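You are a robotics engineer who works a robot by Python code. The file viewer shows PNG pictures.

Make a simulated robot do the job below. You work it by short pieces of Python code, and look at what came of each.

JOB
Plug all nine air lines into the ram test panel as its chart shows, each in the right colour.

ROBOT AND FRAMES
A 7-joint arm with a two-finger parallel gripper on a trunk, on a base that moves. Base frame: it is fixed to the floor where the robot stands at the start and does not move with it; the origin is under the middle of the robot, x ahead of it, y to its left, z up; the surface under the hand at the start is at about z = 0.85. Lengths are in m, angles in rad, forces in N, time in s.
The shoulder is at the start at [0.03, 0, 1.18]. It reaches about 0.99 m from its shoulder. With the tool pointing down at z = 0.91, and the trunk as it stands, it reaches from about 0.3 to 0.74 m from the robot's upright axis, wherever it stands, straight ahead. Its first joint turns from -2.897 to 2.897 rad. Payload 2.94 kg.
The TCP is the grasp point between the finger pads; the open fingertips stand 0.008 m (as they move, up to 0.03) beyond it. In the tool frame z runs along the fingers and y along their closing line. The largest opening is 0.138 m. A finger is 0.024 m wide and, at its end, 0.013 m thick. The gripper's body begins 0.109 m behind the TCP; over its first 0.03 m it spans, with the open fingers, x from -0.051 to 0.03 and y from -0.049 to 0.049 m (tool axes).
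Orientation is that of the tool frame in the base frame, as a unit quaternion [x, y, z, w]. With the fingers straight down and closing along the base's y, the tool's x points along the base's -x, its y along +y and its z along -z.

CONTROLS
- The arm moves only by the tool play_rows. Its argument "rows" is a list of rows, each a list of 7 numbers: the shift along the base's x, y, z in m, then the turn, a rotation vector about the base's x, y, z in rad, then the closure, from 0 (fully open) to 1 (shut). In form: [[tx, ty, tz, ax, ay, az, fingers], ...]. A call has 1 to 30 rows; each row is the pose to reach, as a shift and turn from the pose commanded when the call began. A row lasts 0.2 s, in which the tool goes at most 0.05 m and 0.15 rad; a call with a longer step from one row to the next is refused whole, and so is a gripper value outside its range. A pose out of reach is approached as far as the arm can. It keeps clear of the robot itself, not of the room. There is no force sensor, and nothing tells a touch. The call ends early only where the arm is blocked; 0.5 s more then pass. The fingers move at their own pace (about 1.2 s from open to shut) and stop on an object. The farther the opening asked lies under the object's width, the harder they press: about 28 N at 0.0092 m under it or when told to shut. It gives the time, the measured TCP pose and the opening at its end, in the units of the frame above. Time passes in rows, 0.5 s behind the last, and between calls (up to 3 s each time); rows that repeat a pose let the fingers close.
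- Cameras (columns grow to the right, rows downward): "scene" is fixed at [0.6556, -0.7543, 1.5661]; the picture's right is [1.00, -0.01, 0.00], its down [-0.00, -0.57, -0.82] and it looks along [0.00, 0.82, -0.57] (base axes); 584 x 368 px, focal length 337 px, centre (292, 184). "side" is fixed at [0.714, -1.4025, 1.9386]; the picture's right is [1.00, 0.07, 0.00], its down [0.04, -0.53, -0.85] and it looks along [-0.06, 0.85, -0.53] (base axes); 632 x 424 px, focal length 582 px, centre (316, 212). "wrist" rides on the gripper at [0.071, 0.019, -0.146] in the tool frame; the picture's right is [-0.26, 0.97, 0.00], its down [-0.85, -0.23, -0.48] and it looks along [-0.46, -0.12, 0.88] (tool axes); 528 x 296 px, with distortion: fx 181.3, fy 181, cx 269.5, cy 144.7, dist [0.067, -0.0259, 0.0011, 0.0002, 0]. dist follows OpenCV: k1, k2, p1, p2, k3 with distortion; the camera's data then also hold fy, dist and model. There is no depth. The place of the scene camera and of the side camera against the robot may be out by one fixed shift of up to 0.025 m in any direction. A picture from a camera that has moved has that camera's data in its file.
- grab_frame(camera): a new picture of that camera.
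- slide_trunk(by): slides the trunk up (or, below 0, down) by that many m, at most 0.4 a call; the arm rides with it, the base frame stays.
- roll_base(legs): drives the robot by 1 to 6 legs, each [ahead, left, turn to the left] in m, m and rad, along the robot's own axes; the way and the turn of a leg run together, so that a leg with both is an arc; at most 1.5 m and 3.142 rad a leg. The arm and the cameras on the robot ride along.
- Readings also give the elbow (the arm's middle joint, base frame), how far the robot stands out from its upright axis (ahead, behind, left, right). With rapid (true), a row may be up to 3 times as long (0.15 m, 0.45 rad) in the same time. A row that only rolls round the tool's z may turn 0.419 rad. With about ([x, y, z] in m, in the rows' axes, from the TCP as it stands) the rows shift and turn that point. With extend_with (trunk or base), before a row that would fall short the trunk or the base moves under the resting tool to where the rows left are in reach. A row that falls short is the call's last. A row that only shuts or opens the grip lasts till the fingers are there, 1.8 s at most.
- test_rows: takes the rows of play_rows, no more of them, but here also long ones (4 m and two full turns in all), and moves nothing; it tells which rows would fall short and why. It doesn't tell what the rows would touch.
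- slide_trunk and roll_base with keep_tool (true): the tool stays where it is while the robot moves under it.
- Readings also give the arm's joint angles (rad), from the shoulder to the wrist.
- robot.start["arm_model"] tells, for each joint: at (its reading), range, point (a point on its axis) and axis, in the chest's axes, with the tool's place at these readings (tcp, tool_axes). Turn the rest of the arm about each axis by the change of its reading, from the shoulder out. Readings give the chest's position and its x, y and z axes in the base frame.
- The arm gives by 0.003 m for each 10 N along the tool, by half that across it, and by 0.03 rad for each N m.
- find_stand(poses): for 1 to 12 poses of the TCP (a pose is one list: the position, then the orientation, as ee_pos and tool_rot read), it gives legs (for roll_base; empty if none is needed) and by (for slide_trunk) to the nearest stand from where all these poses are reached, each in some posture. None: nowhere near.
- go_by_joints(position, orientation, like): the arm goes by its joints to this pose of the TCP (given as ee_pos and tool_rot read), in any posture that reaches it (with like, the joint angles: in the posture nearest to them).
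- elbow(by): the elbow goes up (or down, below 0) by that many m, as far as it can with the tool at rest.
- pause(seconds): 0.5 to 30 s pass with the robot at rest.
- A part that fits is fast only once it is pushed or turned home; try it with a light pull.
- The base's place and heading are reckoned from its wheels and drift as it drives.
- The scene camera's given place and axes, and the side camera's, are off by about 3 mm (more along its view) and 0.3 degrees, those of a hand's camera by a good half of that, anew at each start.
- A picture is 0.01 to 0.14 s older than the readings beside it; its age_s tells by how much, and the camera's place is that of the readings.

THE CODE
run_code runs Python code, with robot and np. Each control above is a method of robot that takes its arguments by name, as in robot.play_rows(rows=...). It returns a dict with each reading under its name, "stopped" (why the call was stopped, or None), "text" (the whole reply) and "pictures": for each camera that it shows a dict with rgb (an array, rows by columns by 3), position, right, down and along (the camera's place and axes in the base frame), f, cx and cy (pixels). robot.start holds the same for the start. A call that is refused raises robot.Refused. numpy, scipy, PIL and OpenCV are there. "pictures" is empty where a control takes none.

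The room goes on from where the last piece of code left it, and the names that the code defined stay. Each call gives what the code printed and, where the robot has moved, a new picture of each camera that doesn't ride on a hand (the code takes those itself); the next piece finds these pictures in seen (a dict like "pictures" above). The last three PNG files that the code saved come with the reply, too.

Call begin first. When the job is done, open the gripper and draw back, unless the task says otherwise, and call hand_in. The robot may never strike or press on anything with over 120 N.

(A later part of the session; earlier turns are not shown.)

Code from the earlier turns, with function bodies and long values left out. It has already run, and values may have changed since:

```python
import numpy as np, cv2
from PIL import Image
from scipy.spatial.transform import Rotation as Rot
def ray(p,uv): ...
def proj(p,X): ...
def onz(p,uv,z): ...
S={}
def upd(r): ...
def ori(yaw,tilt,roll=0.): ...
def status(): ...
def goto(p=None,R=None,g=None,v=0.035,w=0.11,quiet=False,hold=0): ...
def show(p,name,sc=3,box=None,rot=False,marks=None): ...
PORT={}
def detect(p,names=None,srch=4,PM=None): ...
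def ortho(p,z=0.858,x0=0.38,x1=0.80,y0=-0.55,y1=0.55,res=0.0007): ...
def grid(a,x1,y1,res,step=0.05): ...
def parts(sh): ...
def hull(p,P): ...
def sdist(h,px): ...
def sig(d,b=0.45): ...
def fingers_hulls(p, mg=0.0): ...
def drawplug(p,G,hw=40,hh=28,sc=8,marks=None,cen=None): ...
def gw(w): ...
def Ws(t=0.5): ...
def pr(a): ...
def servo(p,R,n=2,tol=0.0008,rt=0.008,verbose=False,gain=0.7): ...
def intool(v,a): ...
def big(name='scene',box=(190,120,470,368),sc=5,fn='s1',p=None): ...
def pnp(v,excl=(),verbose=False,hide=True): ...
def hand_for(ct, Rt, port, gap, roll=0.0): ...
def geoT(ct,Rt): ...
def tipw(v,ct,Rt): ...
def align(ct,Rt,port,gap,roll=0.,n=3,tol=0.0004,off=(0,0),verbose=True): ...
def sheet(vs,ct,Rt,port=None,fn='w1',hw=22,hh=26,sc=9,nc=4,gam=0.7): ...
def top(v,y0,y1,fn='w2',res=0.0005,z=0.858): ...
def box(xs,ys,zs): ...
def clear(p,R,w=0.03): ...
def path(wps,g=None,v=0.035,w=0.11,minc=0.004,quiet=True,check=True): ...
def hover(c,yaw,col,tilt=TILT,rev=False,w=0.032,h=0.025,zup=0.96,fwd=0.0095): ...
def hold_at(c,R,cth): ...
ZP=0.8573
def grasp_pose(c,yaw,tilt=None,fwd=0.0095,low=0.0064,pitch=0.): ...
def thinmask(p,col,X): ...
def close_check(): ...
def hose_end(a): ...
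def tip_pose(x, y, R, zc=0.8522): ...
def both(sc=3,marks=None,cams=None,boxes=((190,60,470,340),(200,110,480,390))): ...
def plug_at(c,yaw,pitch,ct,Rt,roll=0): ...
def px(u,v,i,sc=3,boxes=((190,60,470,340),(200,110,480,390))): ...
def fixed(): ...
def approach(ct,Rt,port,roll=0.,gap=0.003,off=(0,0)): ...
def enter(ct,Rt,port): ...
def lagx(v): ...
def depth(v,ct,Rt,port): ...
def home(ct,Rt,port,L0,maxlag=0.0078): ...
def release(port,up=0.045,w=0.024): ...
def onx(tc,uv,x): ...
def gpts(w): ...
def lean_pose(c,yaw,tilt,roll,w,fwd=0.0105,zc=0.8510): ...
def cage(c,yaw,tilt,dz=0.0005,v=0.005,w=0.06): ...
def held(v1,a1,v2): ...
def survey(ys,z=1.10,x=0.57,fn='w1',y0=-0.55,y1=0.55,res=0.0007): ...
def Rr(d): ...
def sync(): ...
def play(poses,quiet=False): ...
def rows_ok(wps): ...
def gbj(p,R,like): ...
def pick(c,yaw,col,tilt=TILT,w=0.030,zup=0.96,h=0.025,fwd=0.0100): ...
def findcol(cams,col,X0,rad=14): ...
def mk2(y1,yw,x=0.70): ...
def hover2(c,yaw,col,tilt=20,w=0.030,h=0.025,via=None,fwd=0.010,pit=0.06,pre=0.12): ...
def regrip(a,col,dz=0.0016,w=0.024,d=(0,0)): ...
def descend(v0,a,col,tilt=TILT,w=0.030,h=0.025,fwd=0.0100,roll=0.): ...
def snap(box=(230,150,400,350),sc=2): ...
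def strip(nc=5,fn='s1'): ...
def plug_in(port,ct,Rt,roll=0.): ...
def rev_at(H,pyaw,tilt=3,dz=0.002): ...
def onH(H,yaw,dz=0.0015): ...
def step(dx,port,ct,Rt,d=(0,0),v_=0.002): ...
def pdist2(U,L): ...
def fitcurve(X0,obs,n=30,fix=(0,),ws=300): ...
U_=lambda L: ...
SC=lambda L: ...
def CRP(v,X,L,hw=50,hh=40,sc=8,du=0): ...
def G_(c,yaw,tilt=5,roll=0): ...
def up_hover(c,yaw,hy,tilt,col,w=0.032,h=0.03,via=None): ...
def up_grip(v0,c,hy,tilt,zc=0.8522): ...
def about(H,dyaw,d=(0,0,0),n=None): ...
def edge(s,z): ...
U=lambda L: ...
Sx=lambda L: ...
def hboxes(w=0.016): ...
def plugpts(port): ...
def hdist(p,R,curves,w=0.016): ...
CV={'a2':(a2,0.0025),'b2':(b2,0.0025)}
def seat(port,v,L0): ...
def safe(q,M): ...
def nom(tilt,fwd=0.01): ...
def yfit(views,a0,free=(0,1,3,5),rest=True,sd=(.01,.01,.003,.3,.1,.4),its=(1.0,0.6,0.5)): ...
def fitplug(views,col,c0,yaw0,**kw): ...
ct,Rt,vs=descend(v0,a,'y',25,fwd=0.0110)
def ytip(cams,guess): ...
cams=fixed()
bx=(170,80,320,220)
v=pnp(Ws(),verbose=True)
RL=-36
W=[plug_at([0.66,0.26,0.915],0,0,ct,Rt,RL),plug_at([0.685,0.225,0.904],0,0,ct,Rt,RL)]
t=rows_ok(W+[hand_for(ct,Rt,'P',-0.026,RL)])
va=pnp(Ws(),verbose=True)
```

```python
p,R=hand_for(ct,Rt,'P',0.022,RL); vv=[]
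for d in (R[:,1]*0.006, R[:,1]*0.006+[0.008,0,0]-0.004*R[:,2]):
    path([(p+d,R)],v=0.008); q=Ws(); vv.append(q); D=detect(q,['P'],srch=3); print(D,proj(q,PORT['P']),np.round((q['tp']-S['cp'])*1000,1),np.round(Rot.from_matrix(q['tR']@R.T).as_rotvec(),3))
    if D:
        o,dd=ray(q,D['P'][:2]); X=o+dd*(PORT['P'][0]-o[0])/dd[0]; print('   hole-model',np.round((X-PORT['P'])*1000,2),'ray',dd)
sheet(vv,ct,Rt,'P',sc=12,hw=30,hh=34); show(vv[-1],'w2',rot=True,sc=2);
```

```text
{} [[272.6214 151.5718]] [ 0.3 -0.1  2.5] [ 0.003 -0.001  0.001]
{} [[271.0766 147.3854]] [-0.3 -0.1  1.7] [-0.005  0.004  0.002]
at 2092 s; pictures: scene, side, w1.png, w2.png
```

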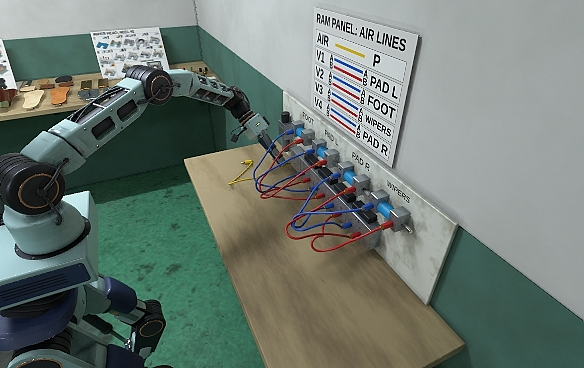

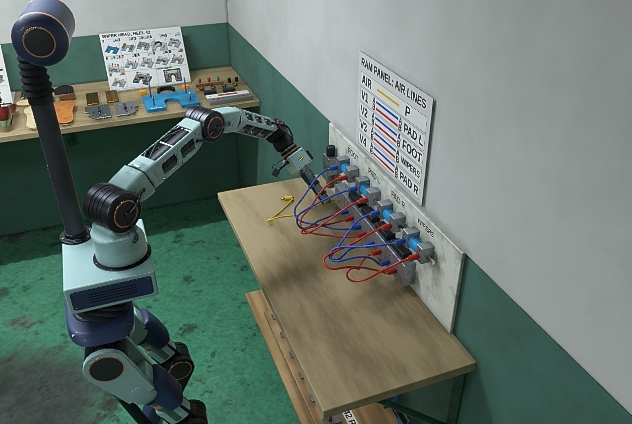

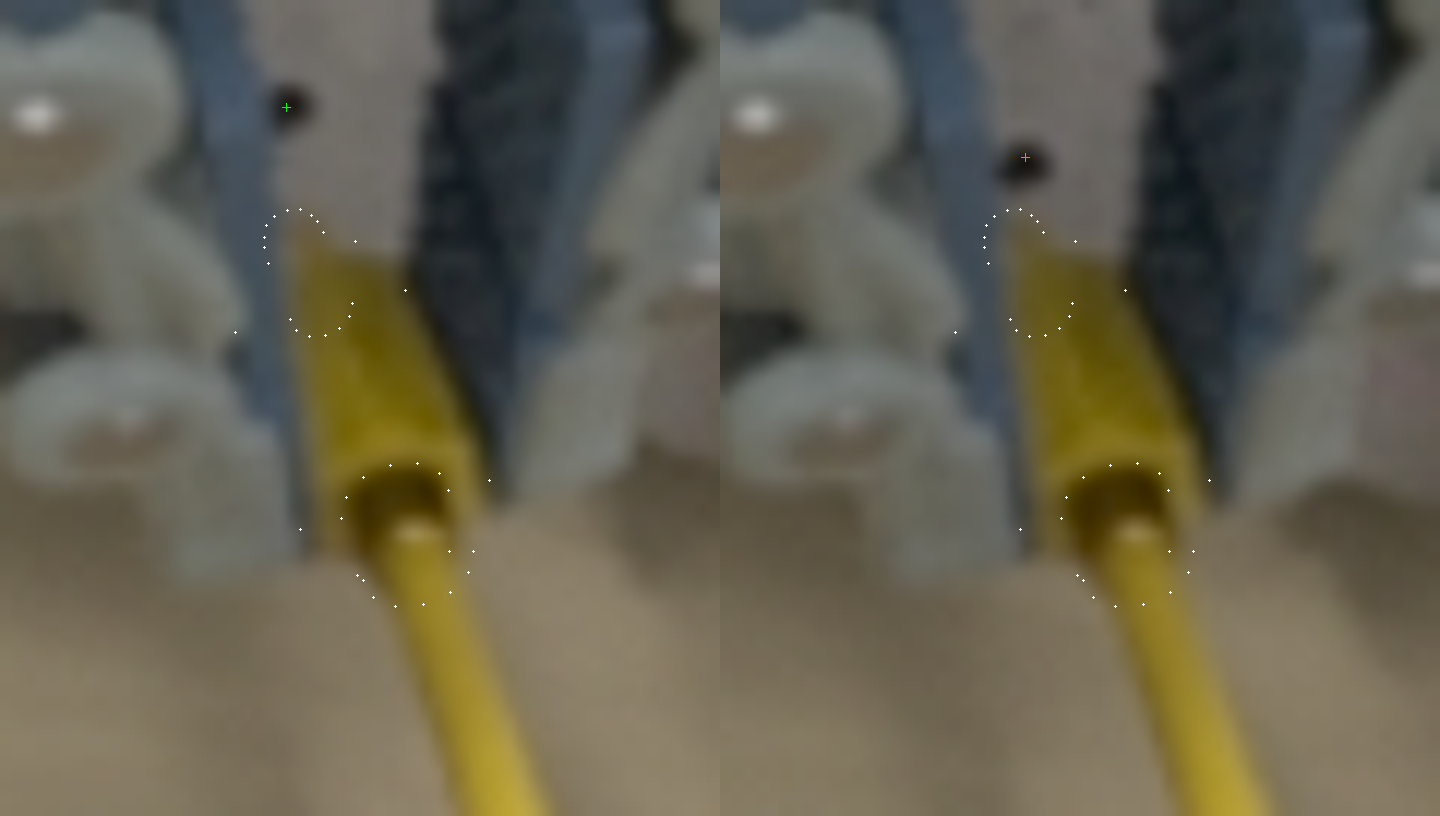

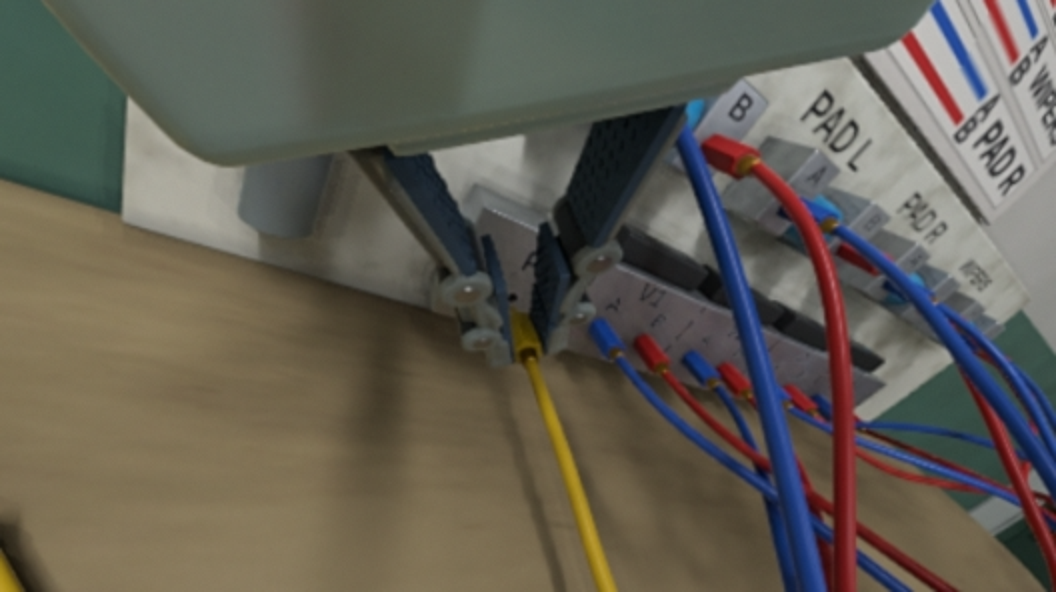

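```python
v=approach(ct,Rt,'P',RL); L0=lagx(v); print(L0,status())
v2=Ws(); sheet([v,v2],ct,Rt,'P',sc=14); show(v,'w2',rot=True,sc=2)
Image.fromarray(both(6,boxes=((215,90,335,210),(255,130,375,250)))).save('s2.png')
```

```text
clear at home (0.0015, 'tip')
   align 0 [-1.69  0.35 -0.62] [ 0.006 -0.002 -0.002]
   align 0 [-0.18 -0.28 -0.61] [ 0.005 -0.001 -0.001]
   align 0 [-0.88 -0.59  0.32] [ 0.005 -0.003 -0.001]
   align 0 [ 1.59 -0.41  0.63] [ 0.004 -0.003 -0.003]
-0.00038356335965250565 t=2097.4 p=[0.7055 0.2287 0.9213] err_mm=[-0.7 -0.1  0.9] roterr=[-0.005  0.001  0.   ] w=0.014 q=[-0.58  1.21  0.02  0.84 -0.85  1.18  0.82]
at 2098 s; pictures: scene, side, w1.png, w2.png, s2.png
```

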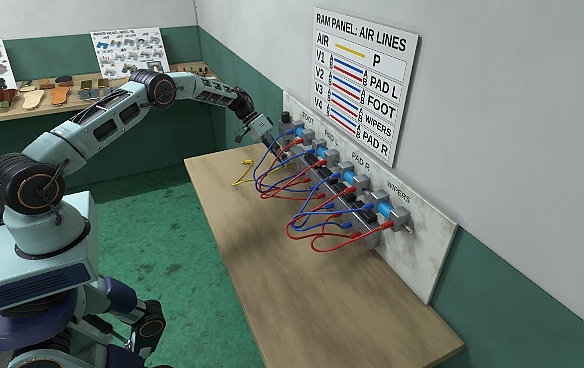

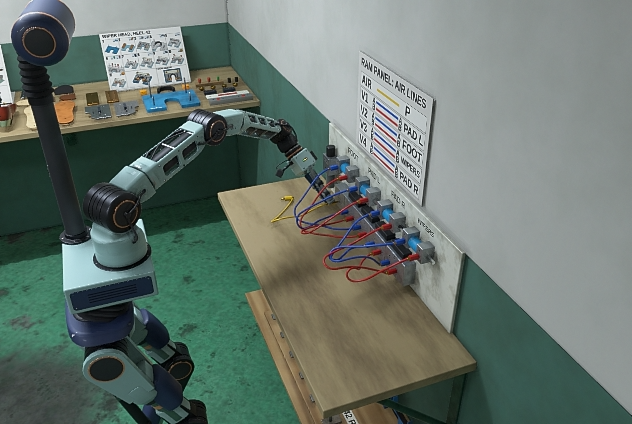

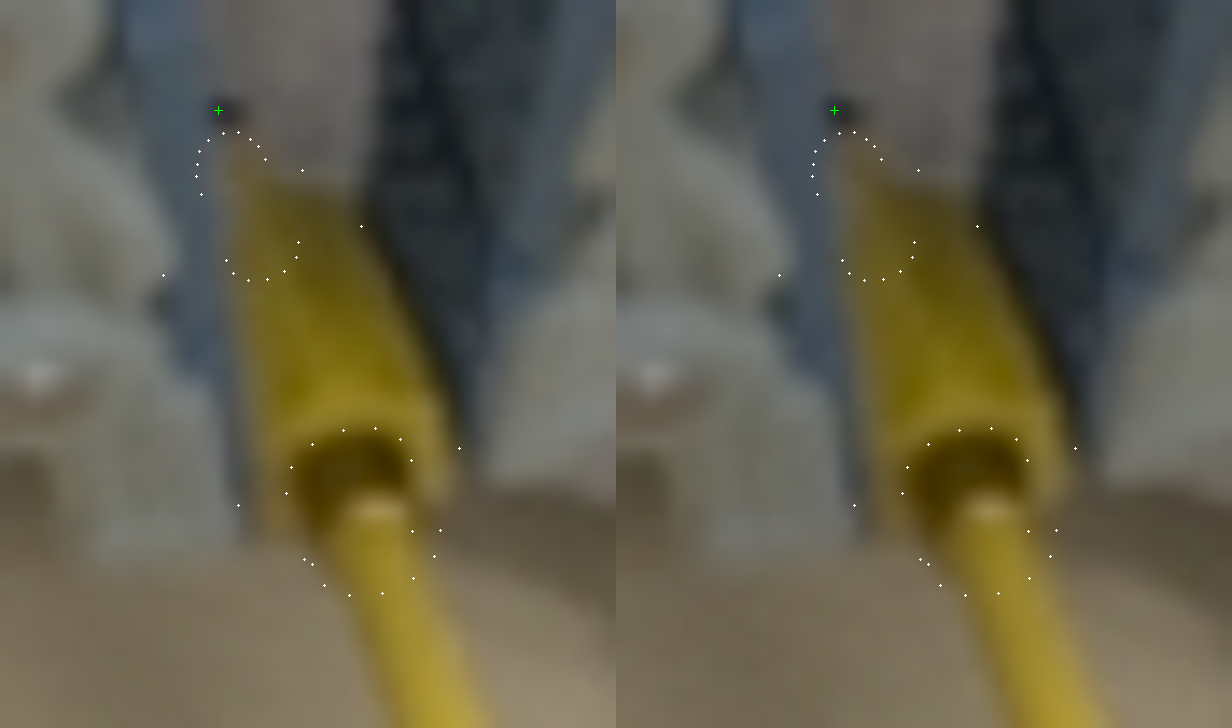

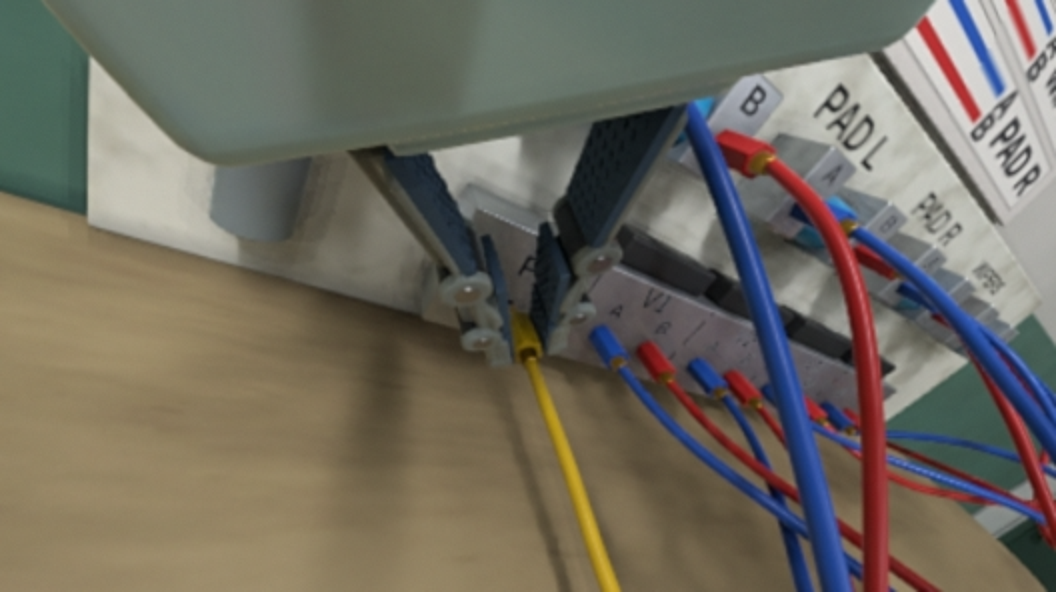

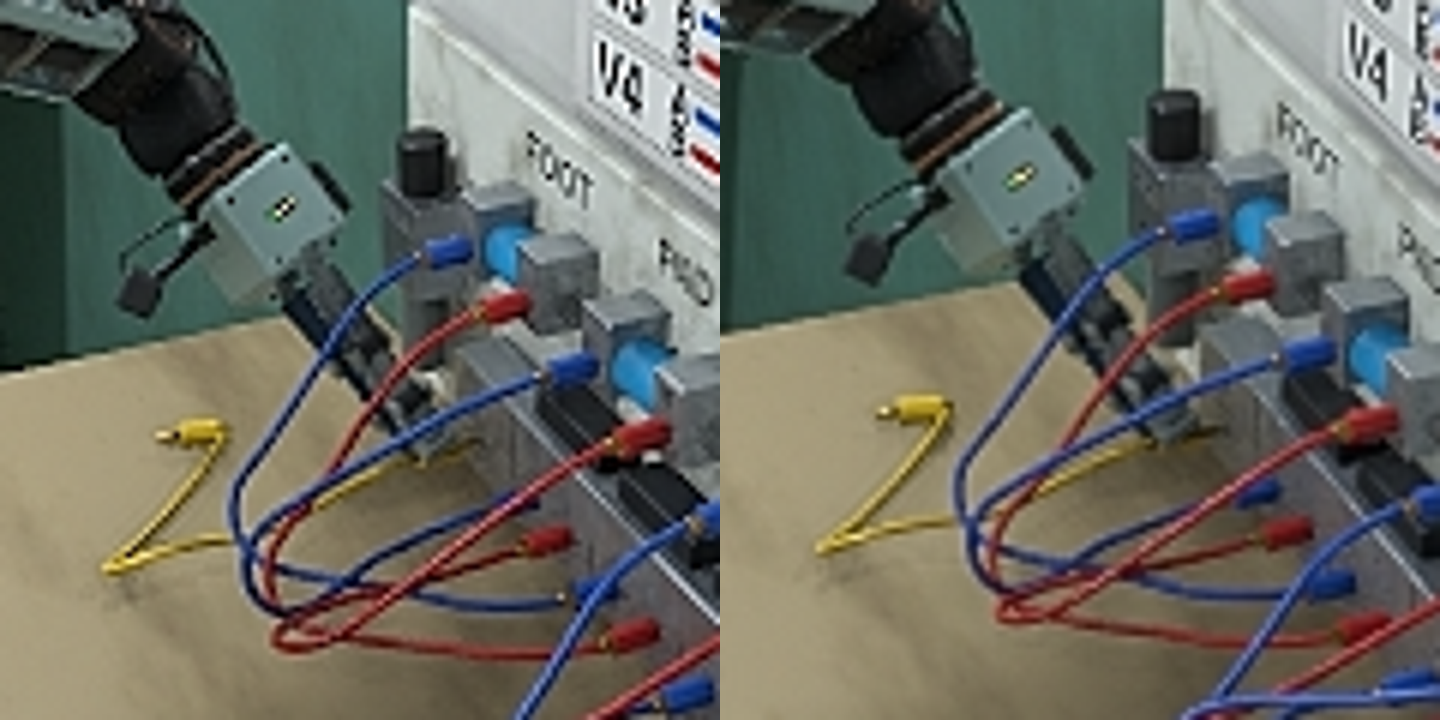

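```python
L0=0.0
vv=[v,step(0.004,'P',ct,Rt),step(0.003,'P',ct,Rt),step(0.0025,'P',ct,Rt)]
sheet(vv,ct,Rt,'P',sc=10);
```

```text
step 0 tip-port [-0.3 -0.1 -0. ] lag [-0.1 -0.6  2.3] rot [-0.006  0.002  0.002] w 0.014
   step 0 tip-port [ 3.3  0.4 -0.6] lag [ 0.6 -0.1  1.8] rot [-0.003  0.006  0.002] w 0.014
   step 0 tip-port [ 3.8  0.6 -0.9] lag [-1.3  0.   1.8] rot [-0.002  0.01   0.003] w 0.014
at 2101 s; pictures: scene, side, w1.png
```

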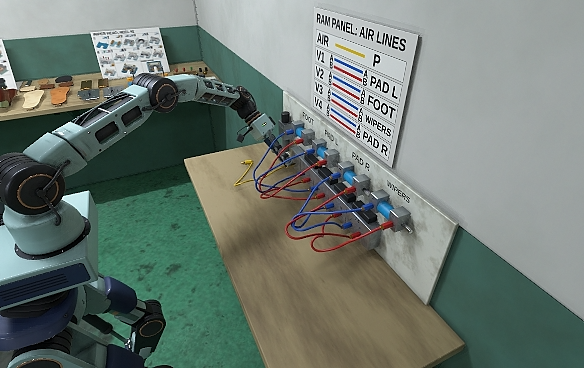

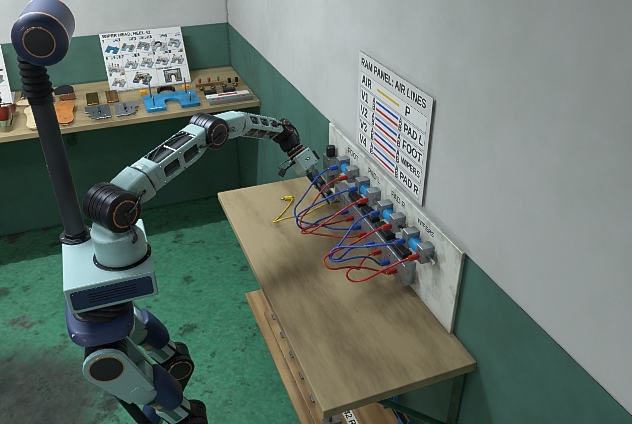

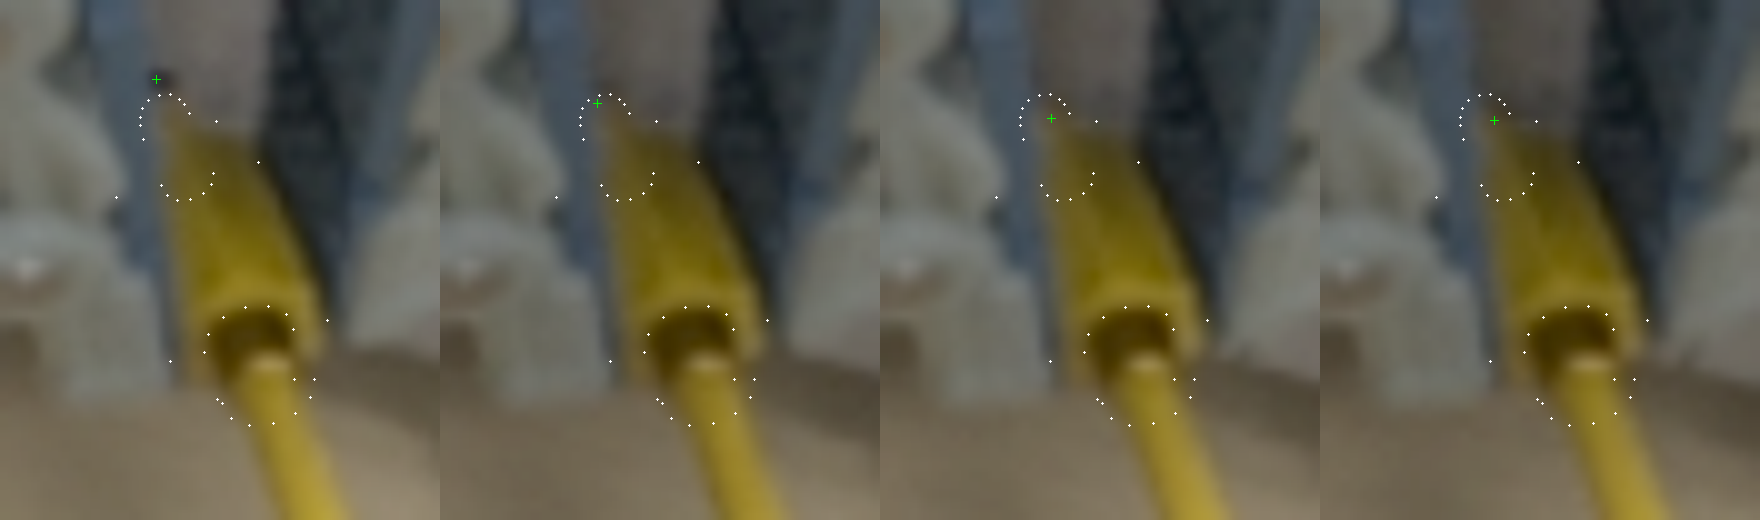

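```python
vv=[vv[-1],step(0.002,'P',ct,Rt),step(0.002,'P',ct,Rt)]
if depth(vv[-1],ct,Rt,'P')>0.0055:
    vs2,d1,d2=home(ct,Rt,'P',L0); vv+=vs2[-2:]
sheet(vv,ct,Rt,'P',sc=9,nc=5); show(vv[-1],'w2',rot=True,sc=2)
Image.fromarray(both(6,boxes=((215,90,335,210),(255,130,375,250)))).save('s2.png')
```

```text
step 0 tip-port [ 5.7  0.5 -0.5] lag [-1.6 -0.1  2. ] rot [-0.004  0.006  0.003] w 0.014
   step 0 tip-port [ 6.2  0.6 -0.5] lag [-3.1  0.   2. ] rot [-0.003  0.007  0.003] w 0.014
   step 0 tip-port [ 8.3  0.5 -0.9] lag [-3.3  0.1  1.8] rot [-0.001  0.009 -0.001] w 0.014
   step 0 tip-port [ 9.3  0.8 -1.2] lag [-4.7  0.5  1.6] rot [-0.003  0.013 -0.003] w 0.014
   step 0 tip-port [12.  -0.2 -1.1] lag [-4.5 -0.5  1.6] rot [-0.004  0.011 -0.002] w 0.014
   step 0 tip-port [12.6  2.  -1. ] lag [-6.3  1.8  1.9] rot [-0.005  0.016 -0.005] w 0.014
   step 0 tip-port [13.4  1.1 -1.2] lag [-7.9  1.1  1.8] rot [-0.007  0.02  -0.008] w 0.014
   step 0 tip-port [12.5  0.  -1.2] lag [ 0.5 -0.6  1.2] rot [-0.004  0.004  0.006] w 0.014
depth pushed 13.4, pulled 12.5, pull lag 0.5
at 2111 s; pictures: scene, side, w1.png, w2.png, s2.png
```

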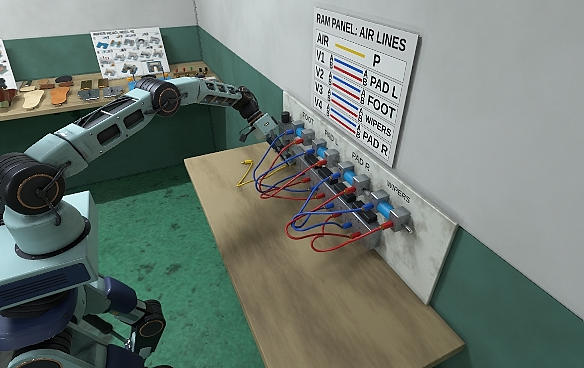

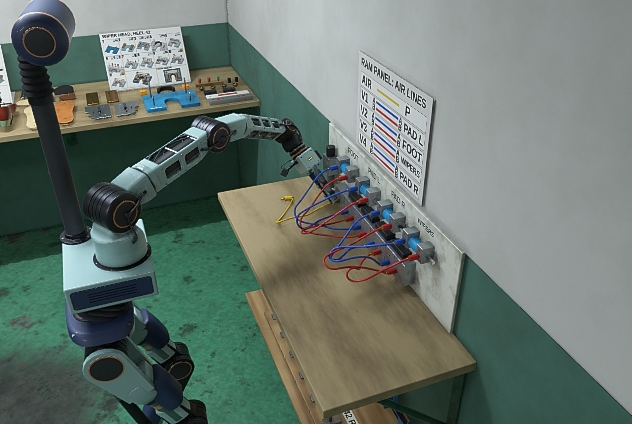

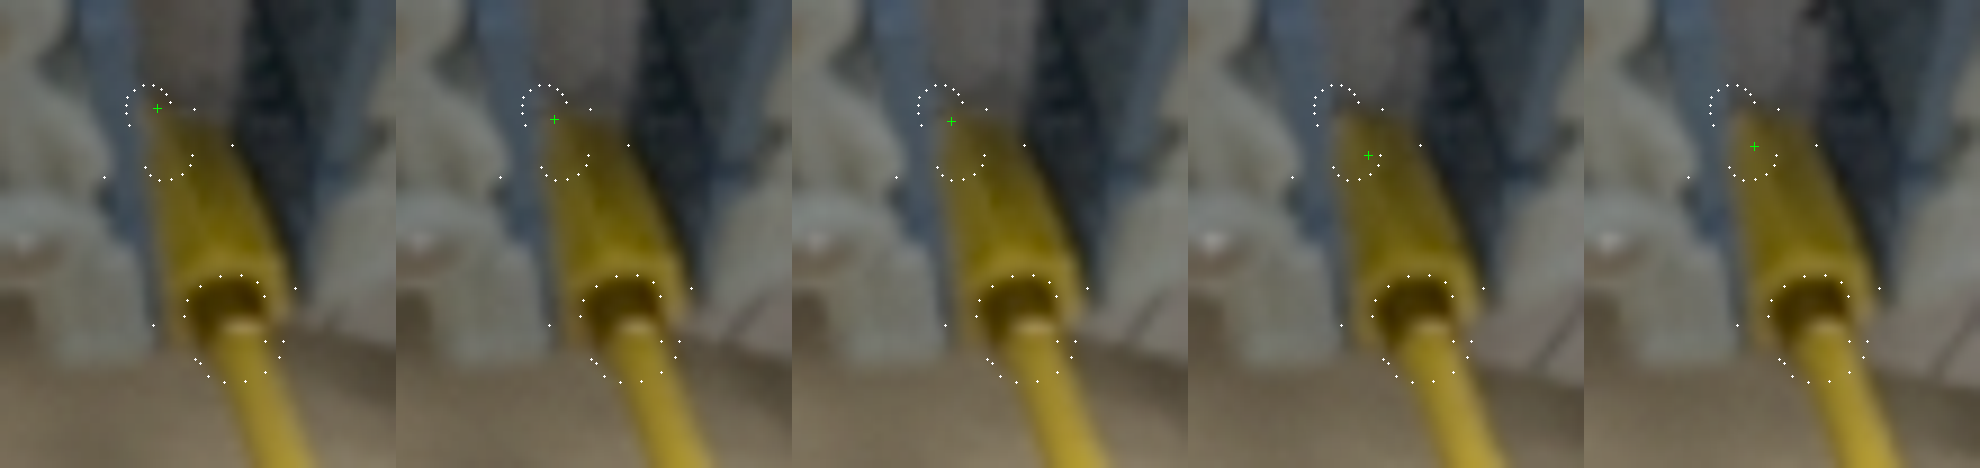

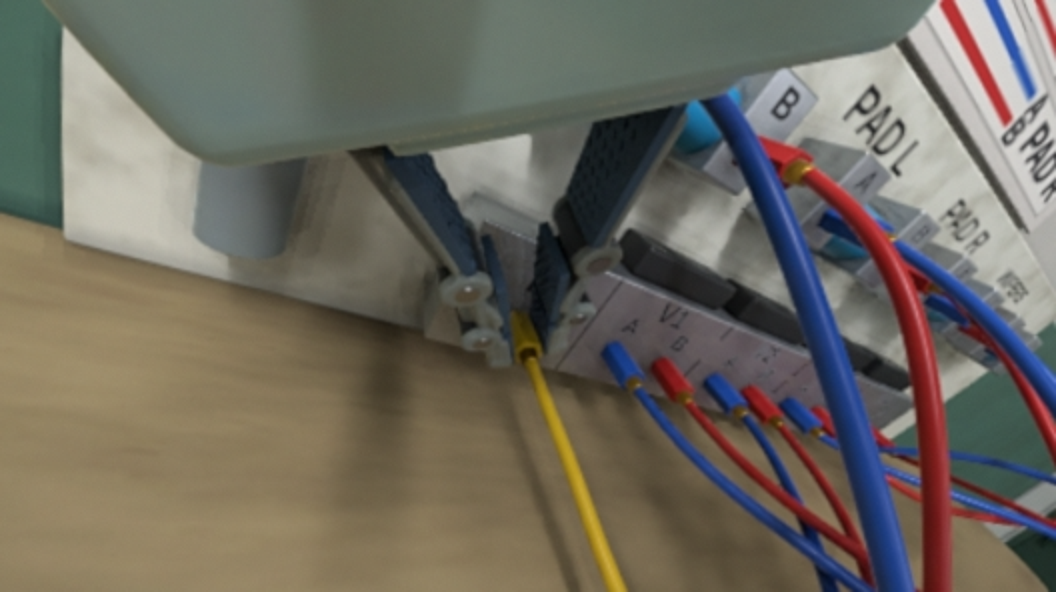

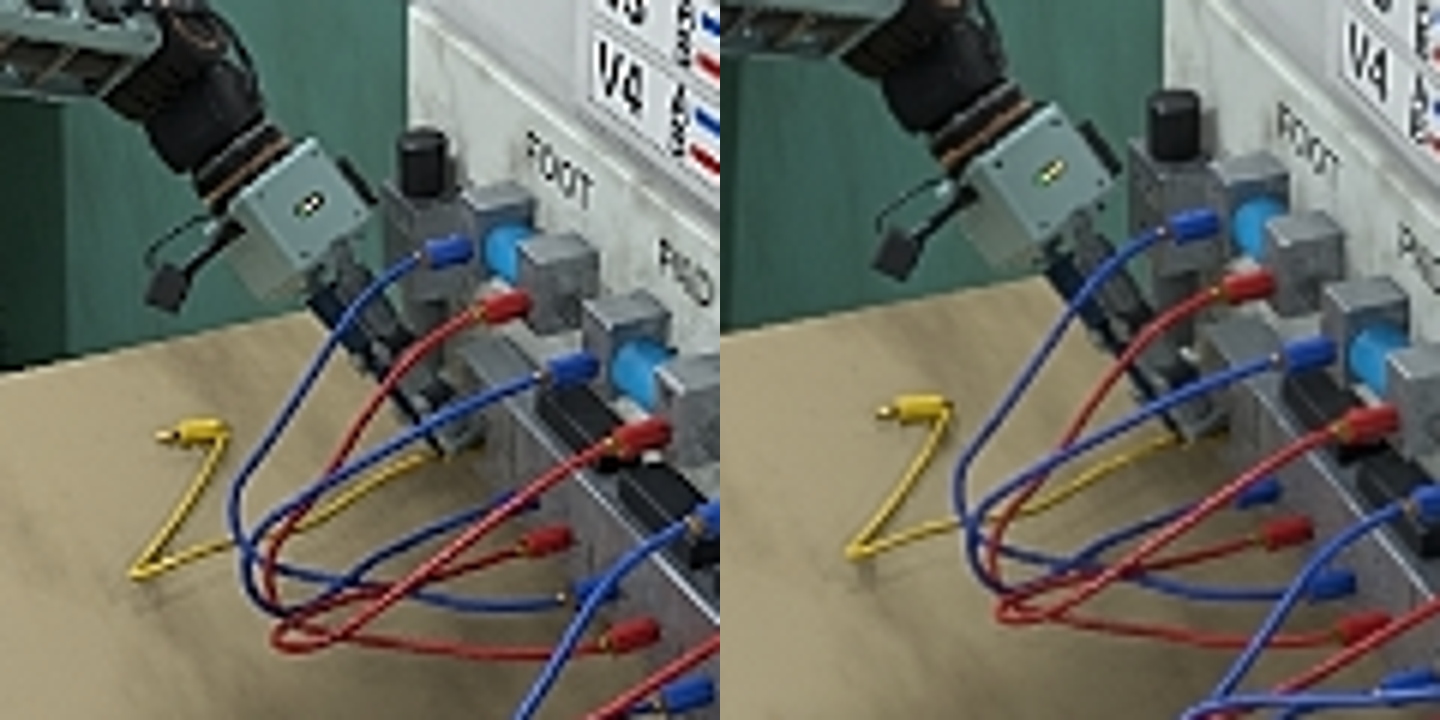

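```python
q1=step(-0.0022,'P',ct,Rt); q2=step(0.0016,'P',ct,Rt)
if depth(q1,ct,Rt,'P')>0.011 and lagx(q1)>0.0008:
    release('P',up=0.035,w=0.021); vP=Ws()
    W=[(S['cp']+[-0.03,0.04,0.01],S['cR']),([0.62,0.36,0.99],ori(0,15,-15)),([0.60,0.37,0.98],ori(10,3))]
    t=rows_ok(W); print(t,[hdist(p,R,CV,0.021)[:3] for p,R in W]); assert 'every row' in t
    path(W[:1],v=0.02); vP2=Ws(); path(W[1:],v=0.025); goto(g=gw(0.05),quiet=True); v=pnp(Ws()); print(status())
    Image.fromarray(np.vstack([show(q,None,rot=True,sc=4,box=(170,60,370,200)) for q in (vP,vP2)])).save('w3.png')
    show(v,'w2',rot=True,sc=2)
    Image.fromarray(grid(ortho(v,0.857,0.48,0.76,0.17,0.48,0.0003),0.76,0.48,0.0003)).save('w1.png')
```

```text
step 0 tip-port [12.7 -0.4 -0.8] lag [ 2.3 -1.2  1.5] rot [-0.002  0.001  0.008] w 0.014
   step 0 tip-port [12.7  0.5 -1. ] lag [ 0.8 -0.2  1.4] rot [-0.003  0.003  0.006] w 0.014
at 2113 s; pictures: scene, side
```

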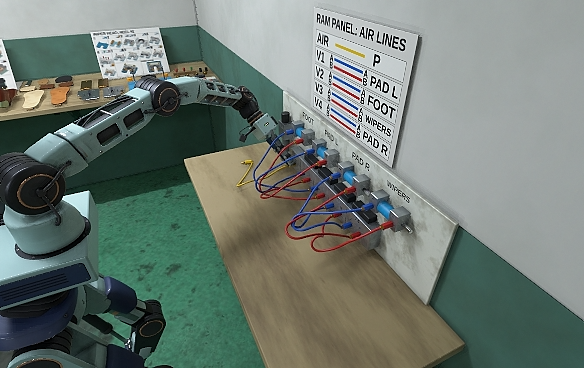

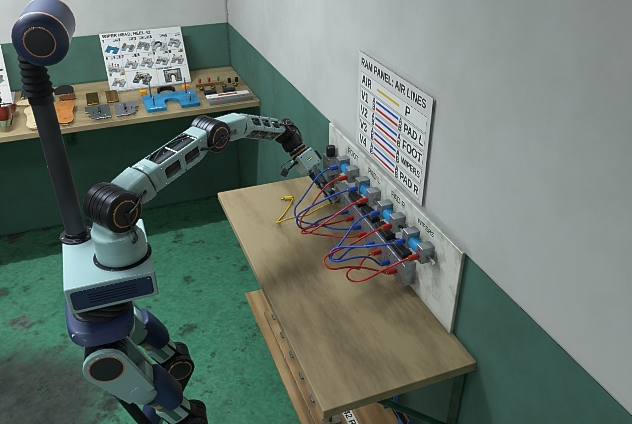

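```python
goto(S['cp']+[0.0006,0,0],quiet=True)
release('P',up=0.035,w=0.021); vP=Ws()
W=[(S['cp']+[-0.03,0.04,0.01],S['cR']),([0.62,0.36,0.99],ori(0,15,-15)),([0.60,0.37,0.98],ori(10,3))]
t=rows_ok(W); print(t,[hdist(np.array(p),R,CV,0.021)[:3] for p,R in W]); assert 'every row' in t
path(W[:1],v=0.02); vP2=Ws(); path(W[1:],v=0.025); goto(g=gw(0.05),quiet=True); v=pnp(Ws()); print(status())
Image.fromarray(np.vstack([show(q,None,rot=True,sc=4,box=(170,60,370,200)) for q in (vP,vP2)])).save('w3.png')
show(v,'w2',rot=True,sc=2)
Image.fromarray(grid(ortho(v,0.857,0.48,0.76,0.17,0.48,0.0003),0.76,0.48,0.0003)).save('w1.png')
```

```text
every row is in reach [(0.0462, 'a2', 'kn'), (0.1078, 'a2', 'kn'), (0.1255, 'a2', 'kn')]
t=2120.8 p=[0.6005 0.3692 0.9818] err_mm=[ 0.5 -0.8  1.8] roterr=[0.005 0.003 0.006] w=0.0498 q=[-0.4   1.03  0.43  0.87 -0.41  1.25  0.57]
at 2121 s; pictures: scene, side, w3.png, w2.png, w1.png
```

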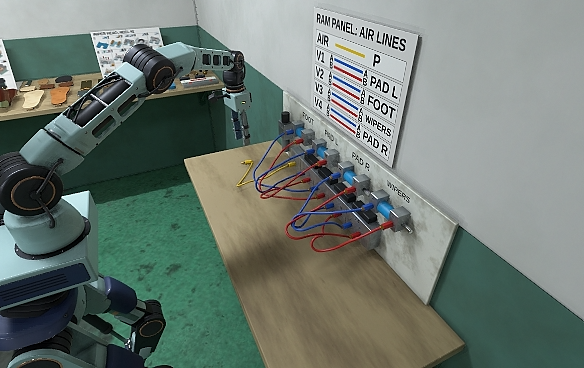

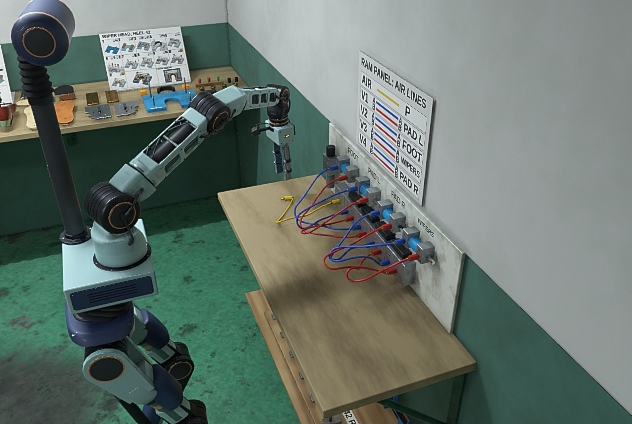

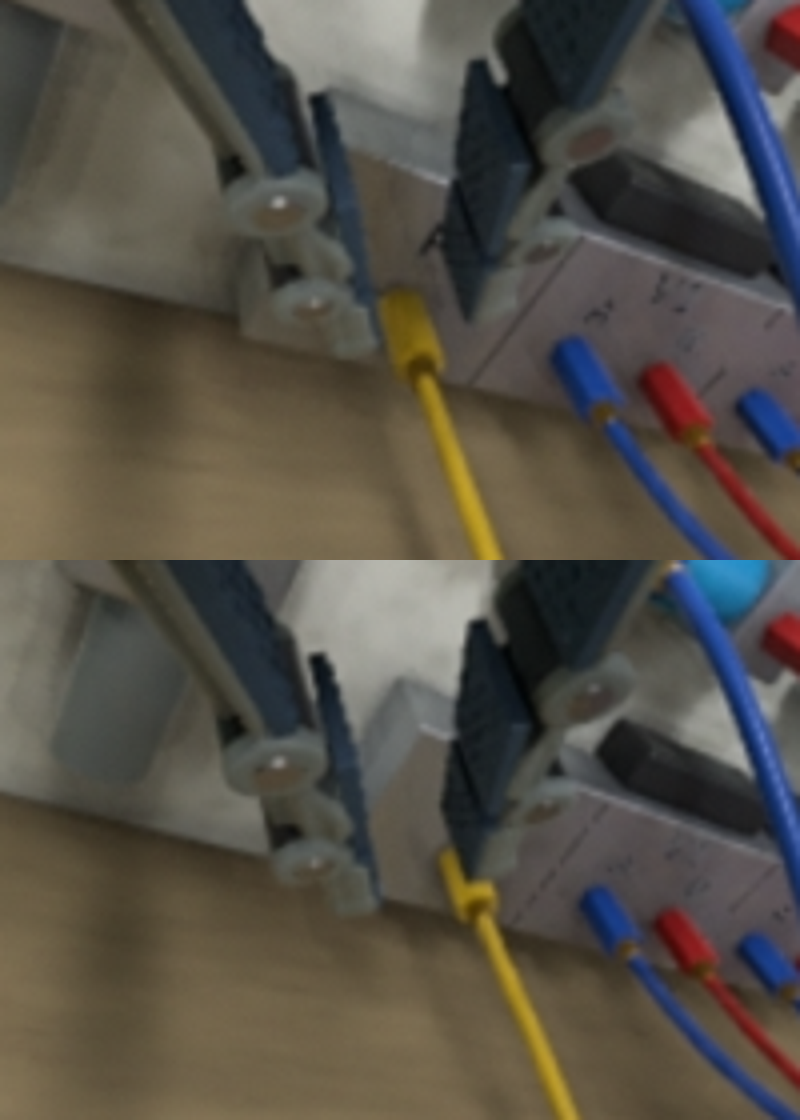

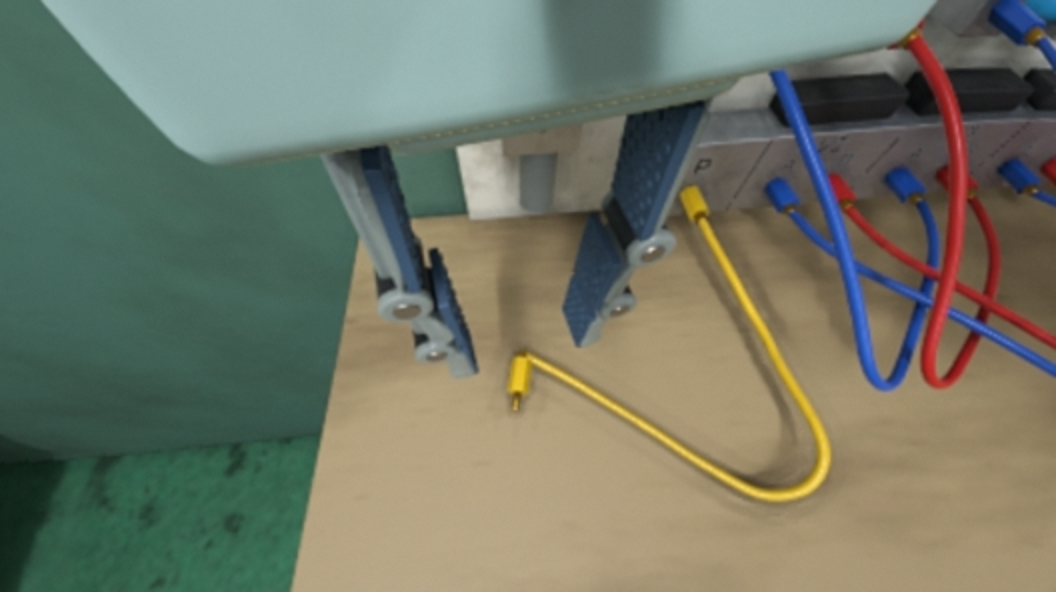

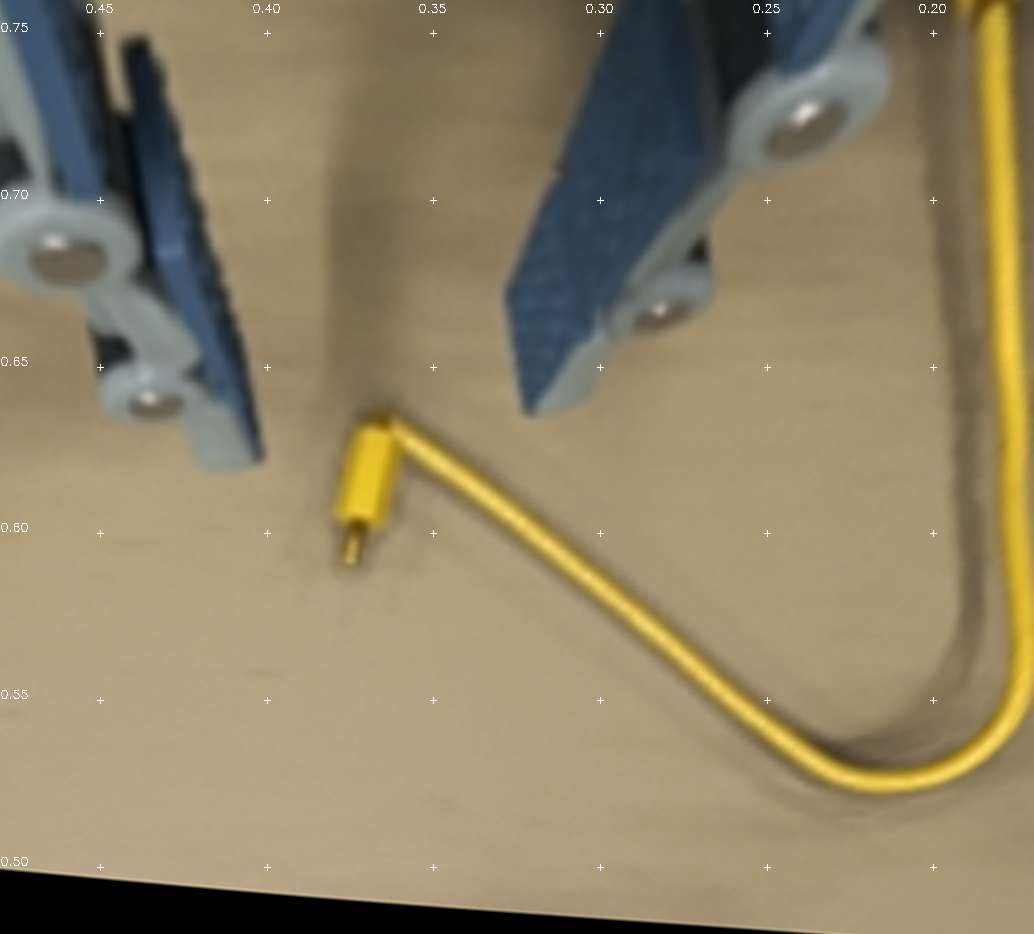

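```python
R=ori(-12,6); p=tip_pose(0.607,0.372,R)
print(rows_ok([(p+[0,0,0.03],R),(p,R)]))
v0,a=up_hover([0.607,0.372],168,-12,6,'y',w=0.024,h=0.025)
a,e,G=fitplug([v0],'y',[0.616,0.370,ZP],168); print(pr(a),e); Image.fromarray(drawplug(v0,G,60,45,8)).save('w1.png')
```

```text
every row is in reach
clear (0.0369, 'kn')
c=[0.6169 0.3688 0.8583] ypr=[161.3   0.  -23.6] 0.161 t=2124.4 p=[0.6045 0.3716 0.9107] err_mm=[ 0.6 -1.   2.4] roterr=[-0.002  0.     0.001] w=0.024 q=[-0.46  1.1   0.34  0.93 -0.43  1.1   1.  ]
c=[0.6169 0.3688 0.8583] ypr=[161.3   0.  -23.6] 0.16138299459263228
at 2124 s; pictures: scene, side, w2.png, w1.png
```

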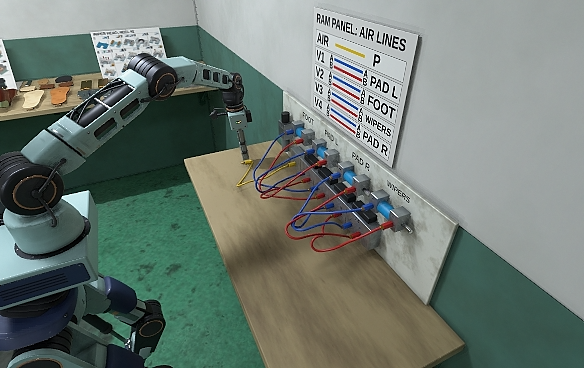

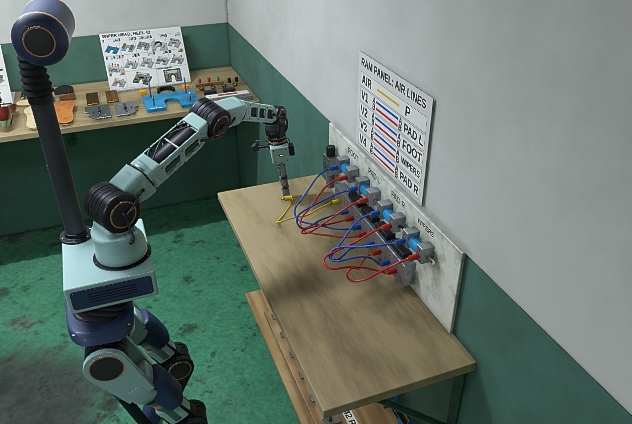

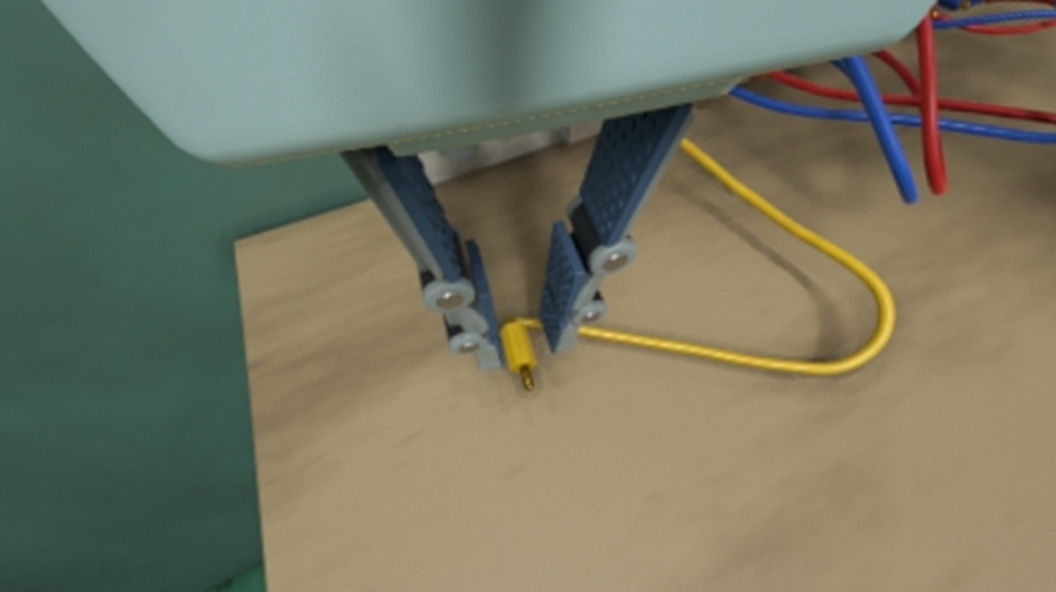

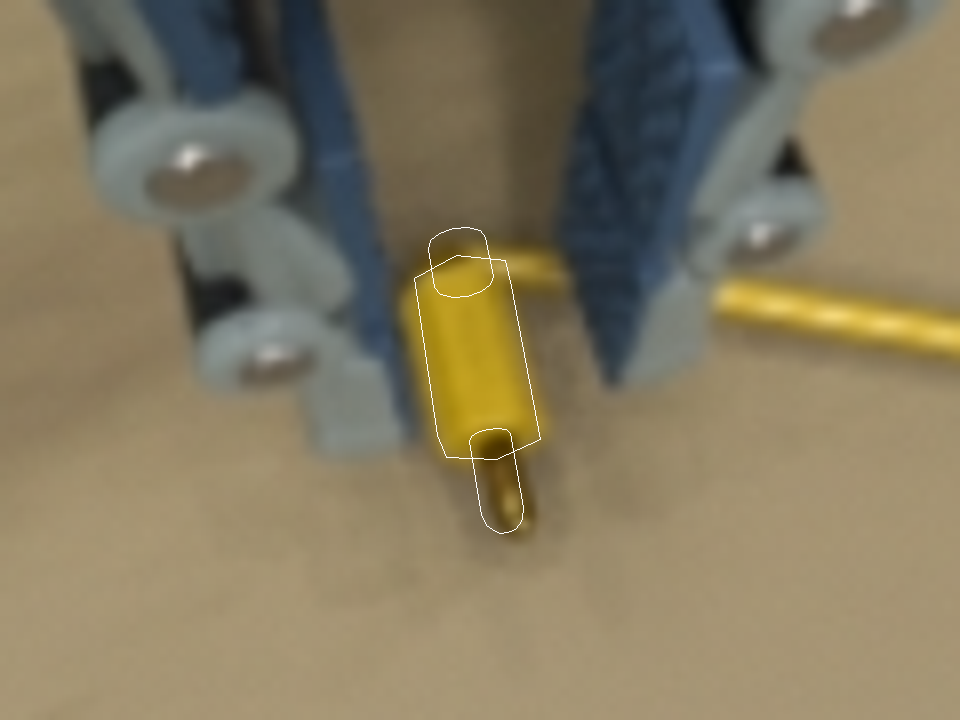

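```python
c=np.array([0.6165,0.369]); ya=np.radians(167); u=np.array([np.cos(ya),np.sin(ya)]); H=c-0.02*u
R=ori(-13,6); p=tip_pose(*(c+0.009*u),R); cp0,cR0=S['cp'].copy(),S['cR'].copy(); S['cp'],S['cR']=p,R
W=about(H,-88,(0.555-H[0],0.385-H[1],0.0),n=10); S['cp'],S['cR']=cp0,cR0
t=rows_ok([(p,R)]+W); print(t); assert 'every row' in t
v1,v2=up_grip(v0,c+0.009*u,-13,6,zc=0.8518)
fr=[show(q,None,rot=True,sc=4,box=(190,60,350,200)) for q in (v1,v2)]
assert 0.013<S['w']<0.018
W=about(H,-88,(0.555-H[0],0.385-H[1],0.0),n=10)
path([(S['cp']+[0,0,0.001],None)]+[(p+[0,0,0.001],R) for p,R in W],v=0.012,w=0.08,minc=0.001)
v=Ws(); show(v,'w2',rot=True,sc=2); print(status()); Image.fromarray(np.hstack(fr)).save('w1.png')
Image.fromarray(both(6,boxes=((205,100,325,210),(245,140,365,250)))).save('s2.png')
```

```text
every row is in reach
closed t=2128.6 p=[0.6041 0.3717 0.8813] err_mm=[-1.2 -1.1  1.7] roterr=[-0.005 -0.     0.008] w=0.0158 q=[-0.47  1.15  0.32  0.92 -0.43  1.06  1.02]
t=2133.8 p=[0.5629 0.4151 0.8833] err_mm=[ 0.7 -0.8  2.7] roterr=[ 0.002 -0.     0.007] w=0.0158 q=[-0.67  1.27  0.05  0.63 -0.12  1.32  2.48]
at 2134 s; pictures: scene, side, w2.png, w1.png, s2.png
```

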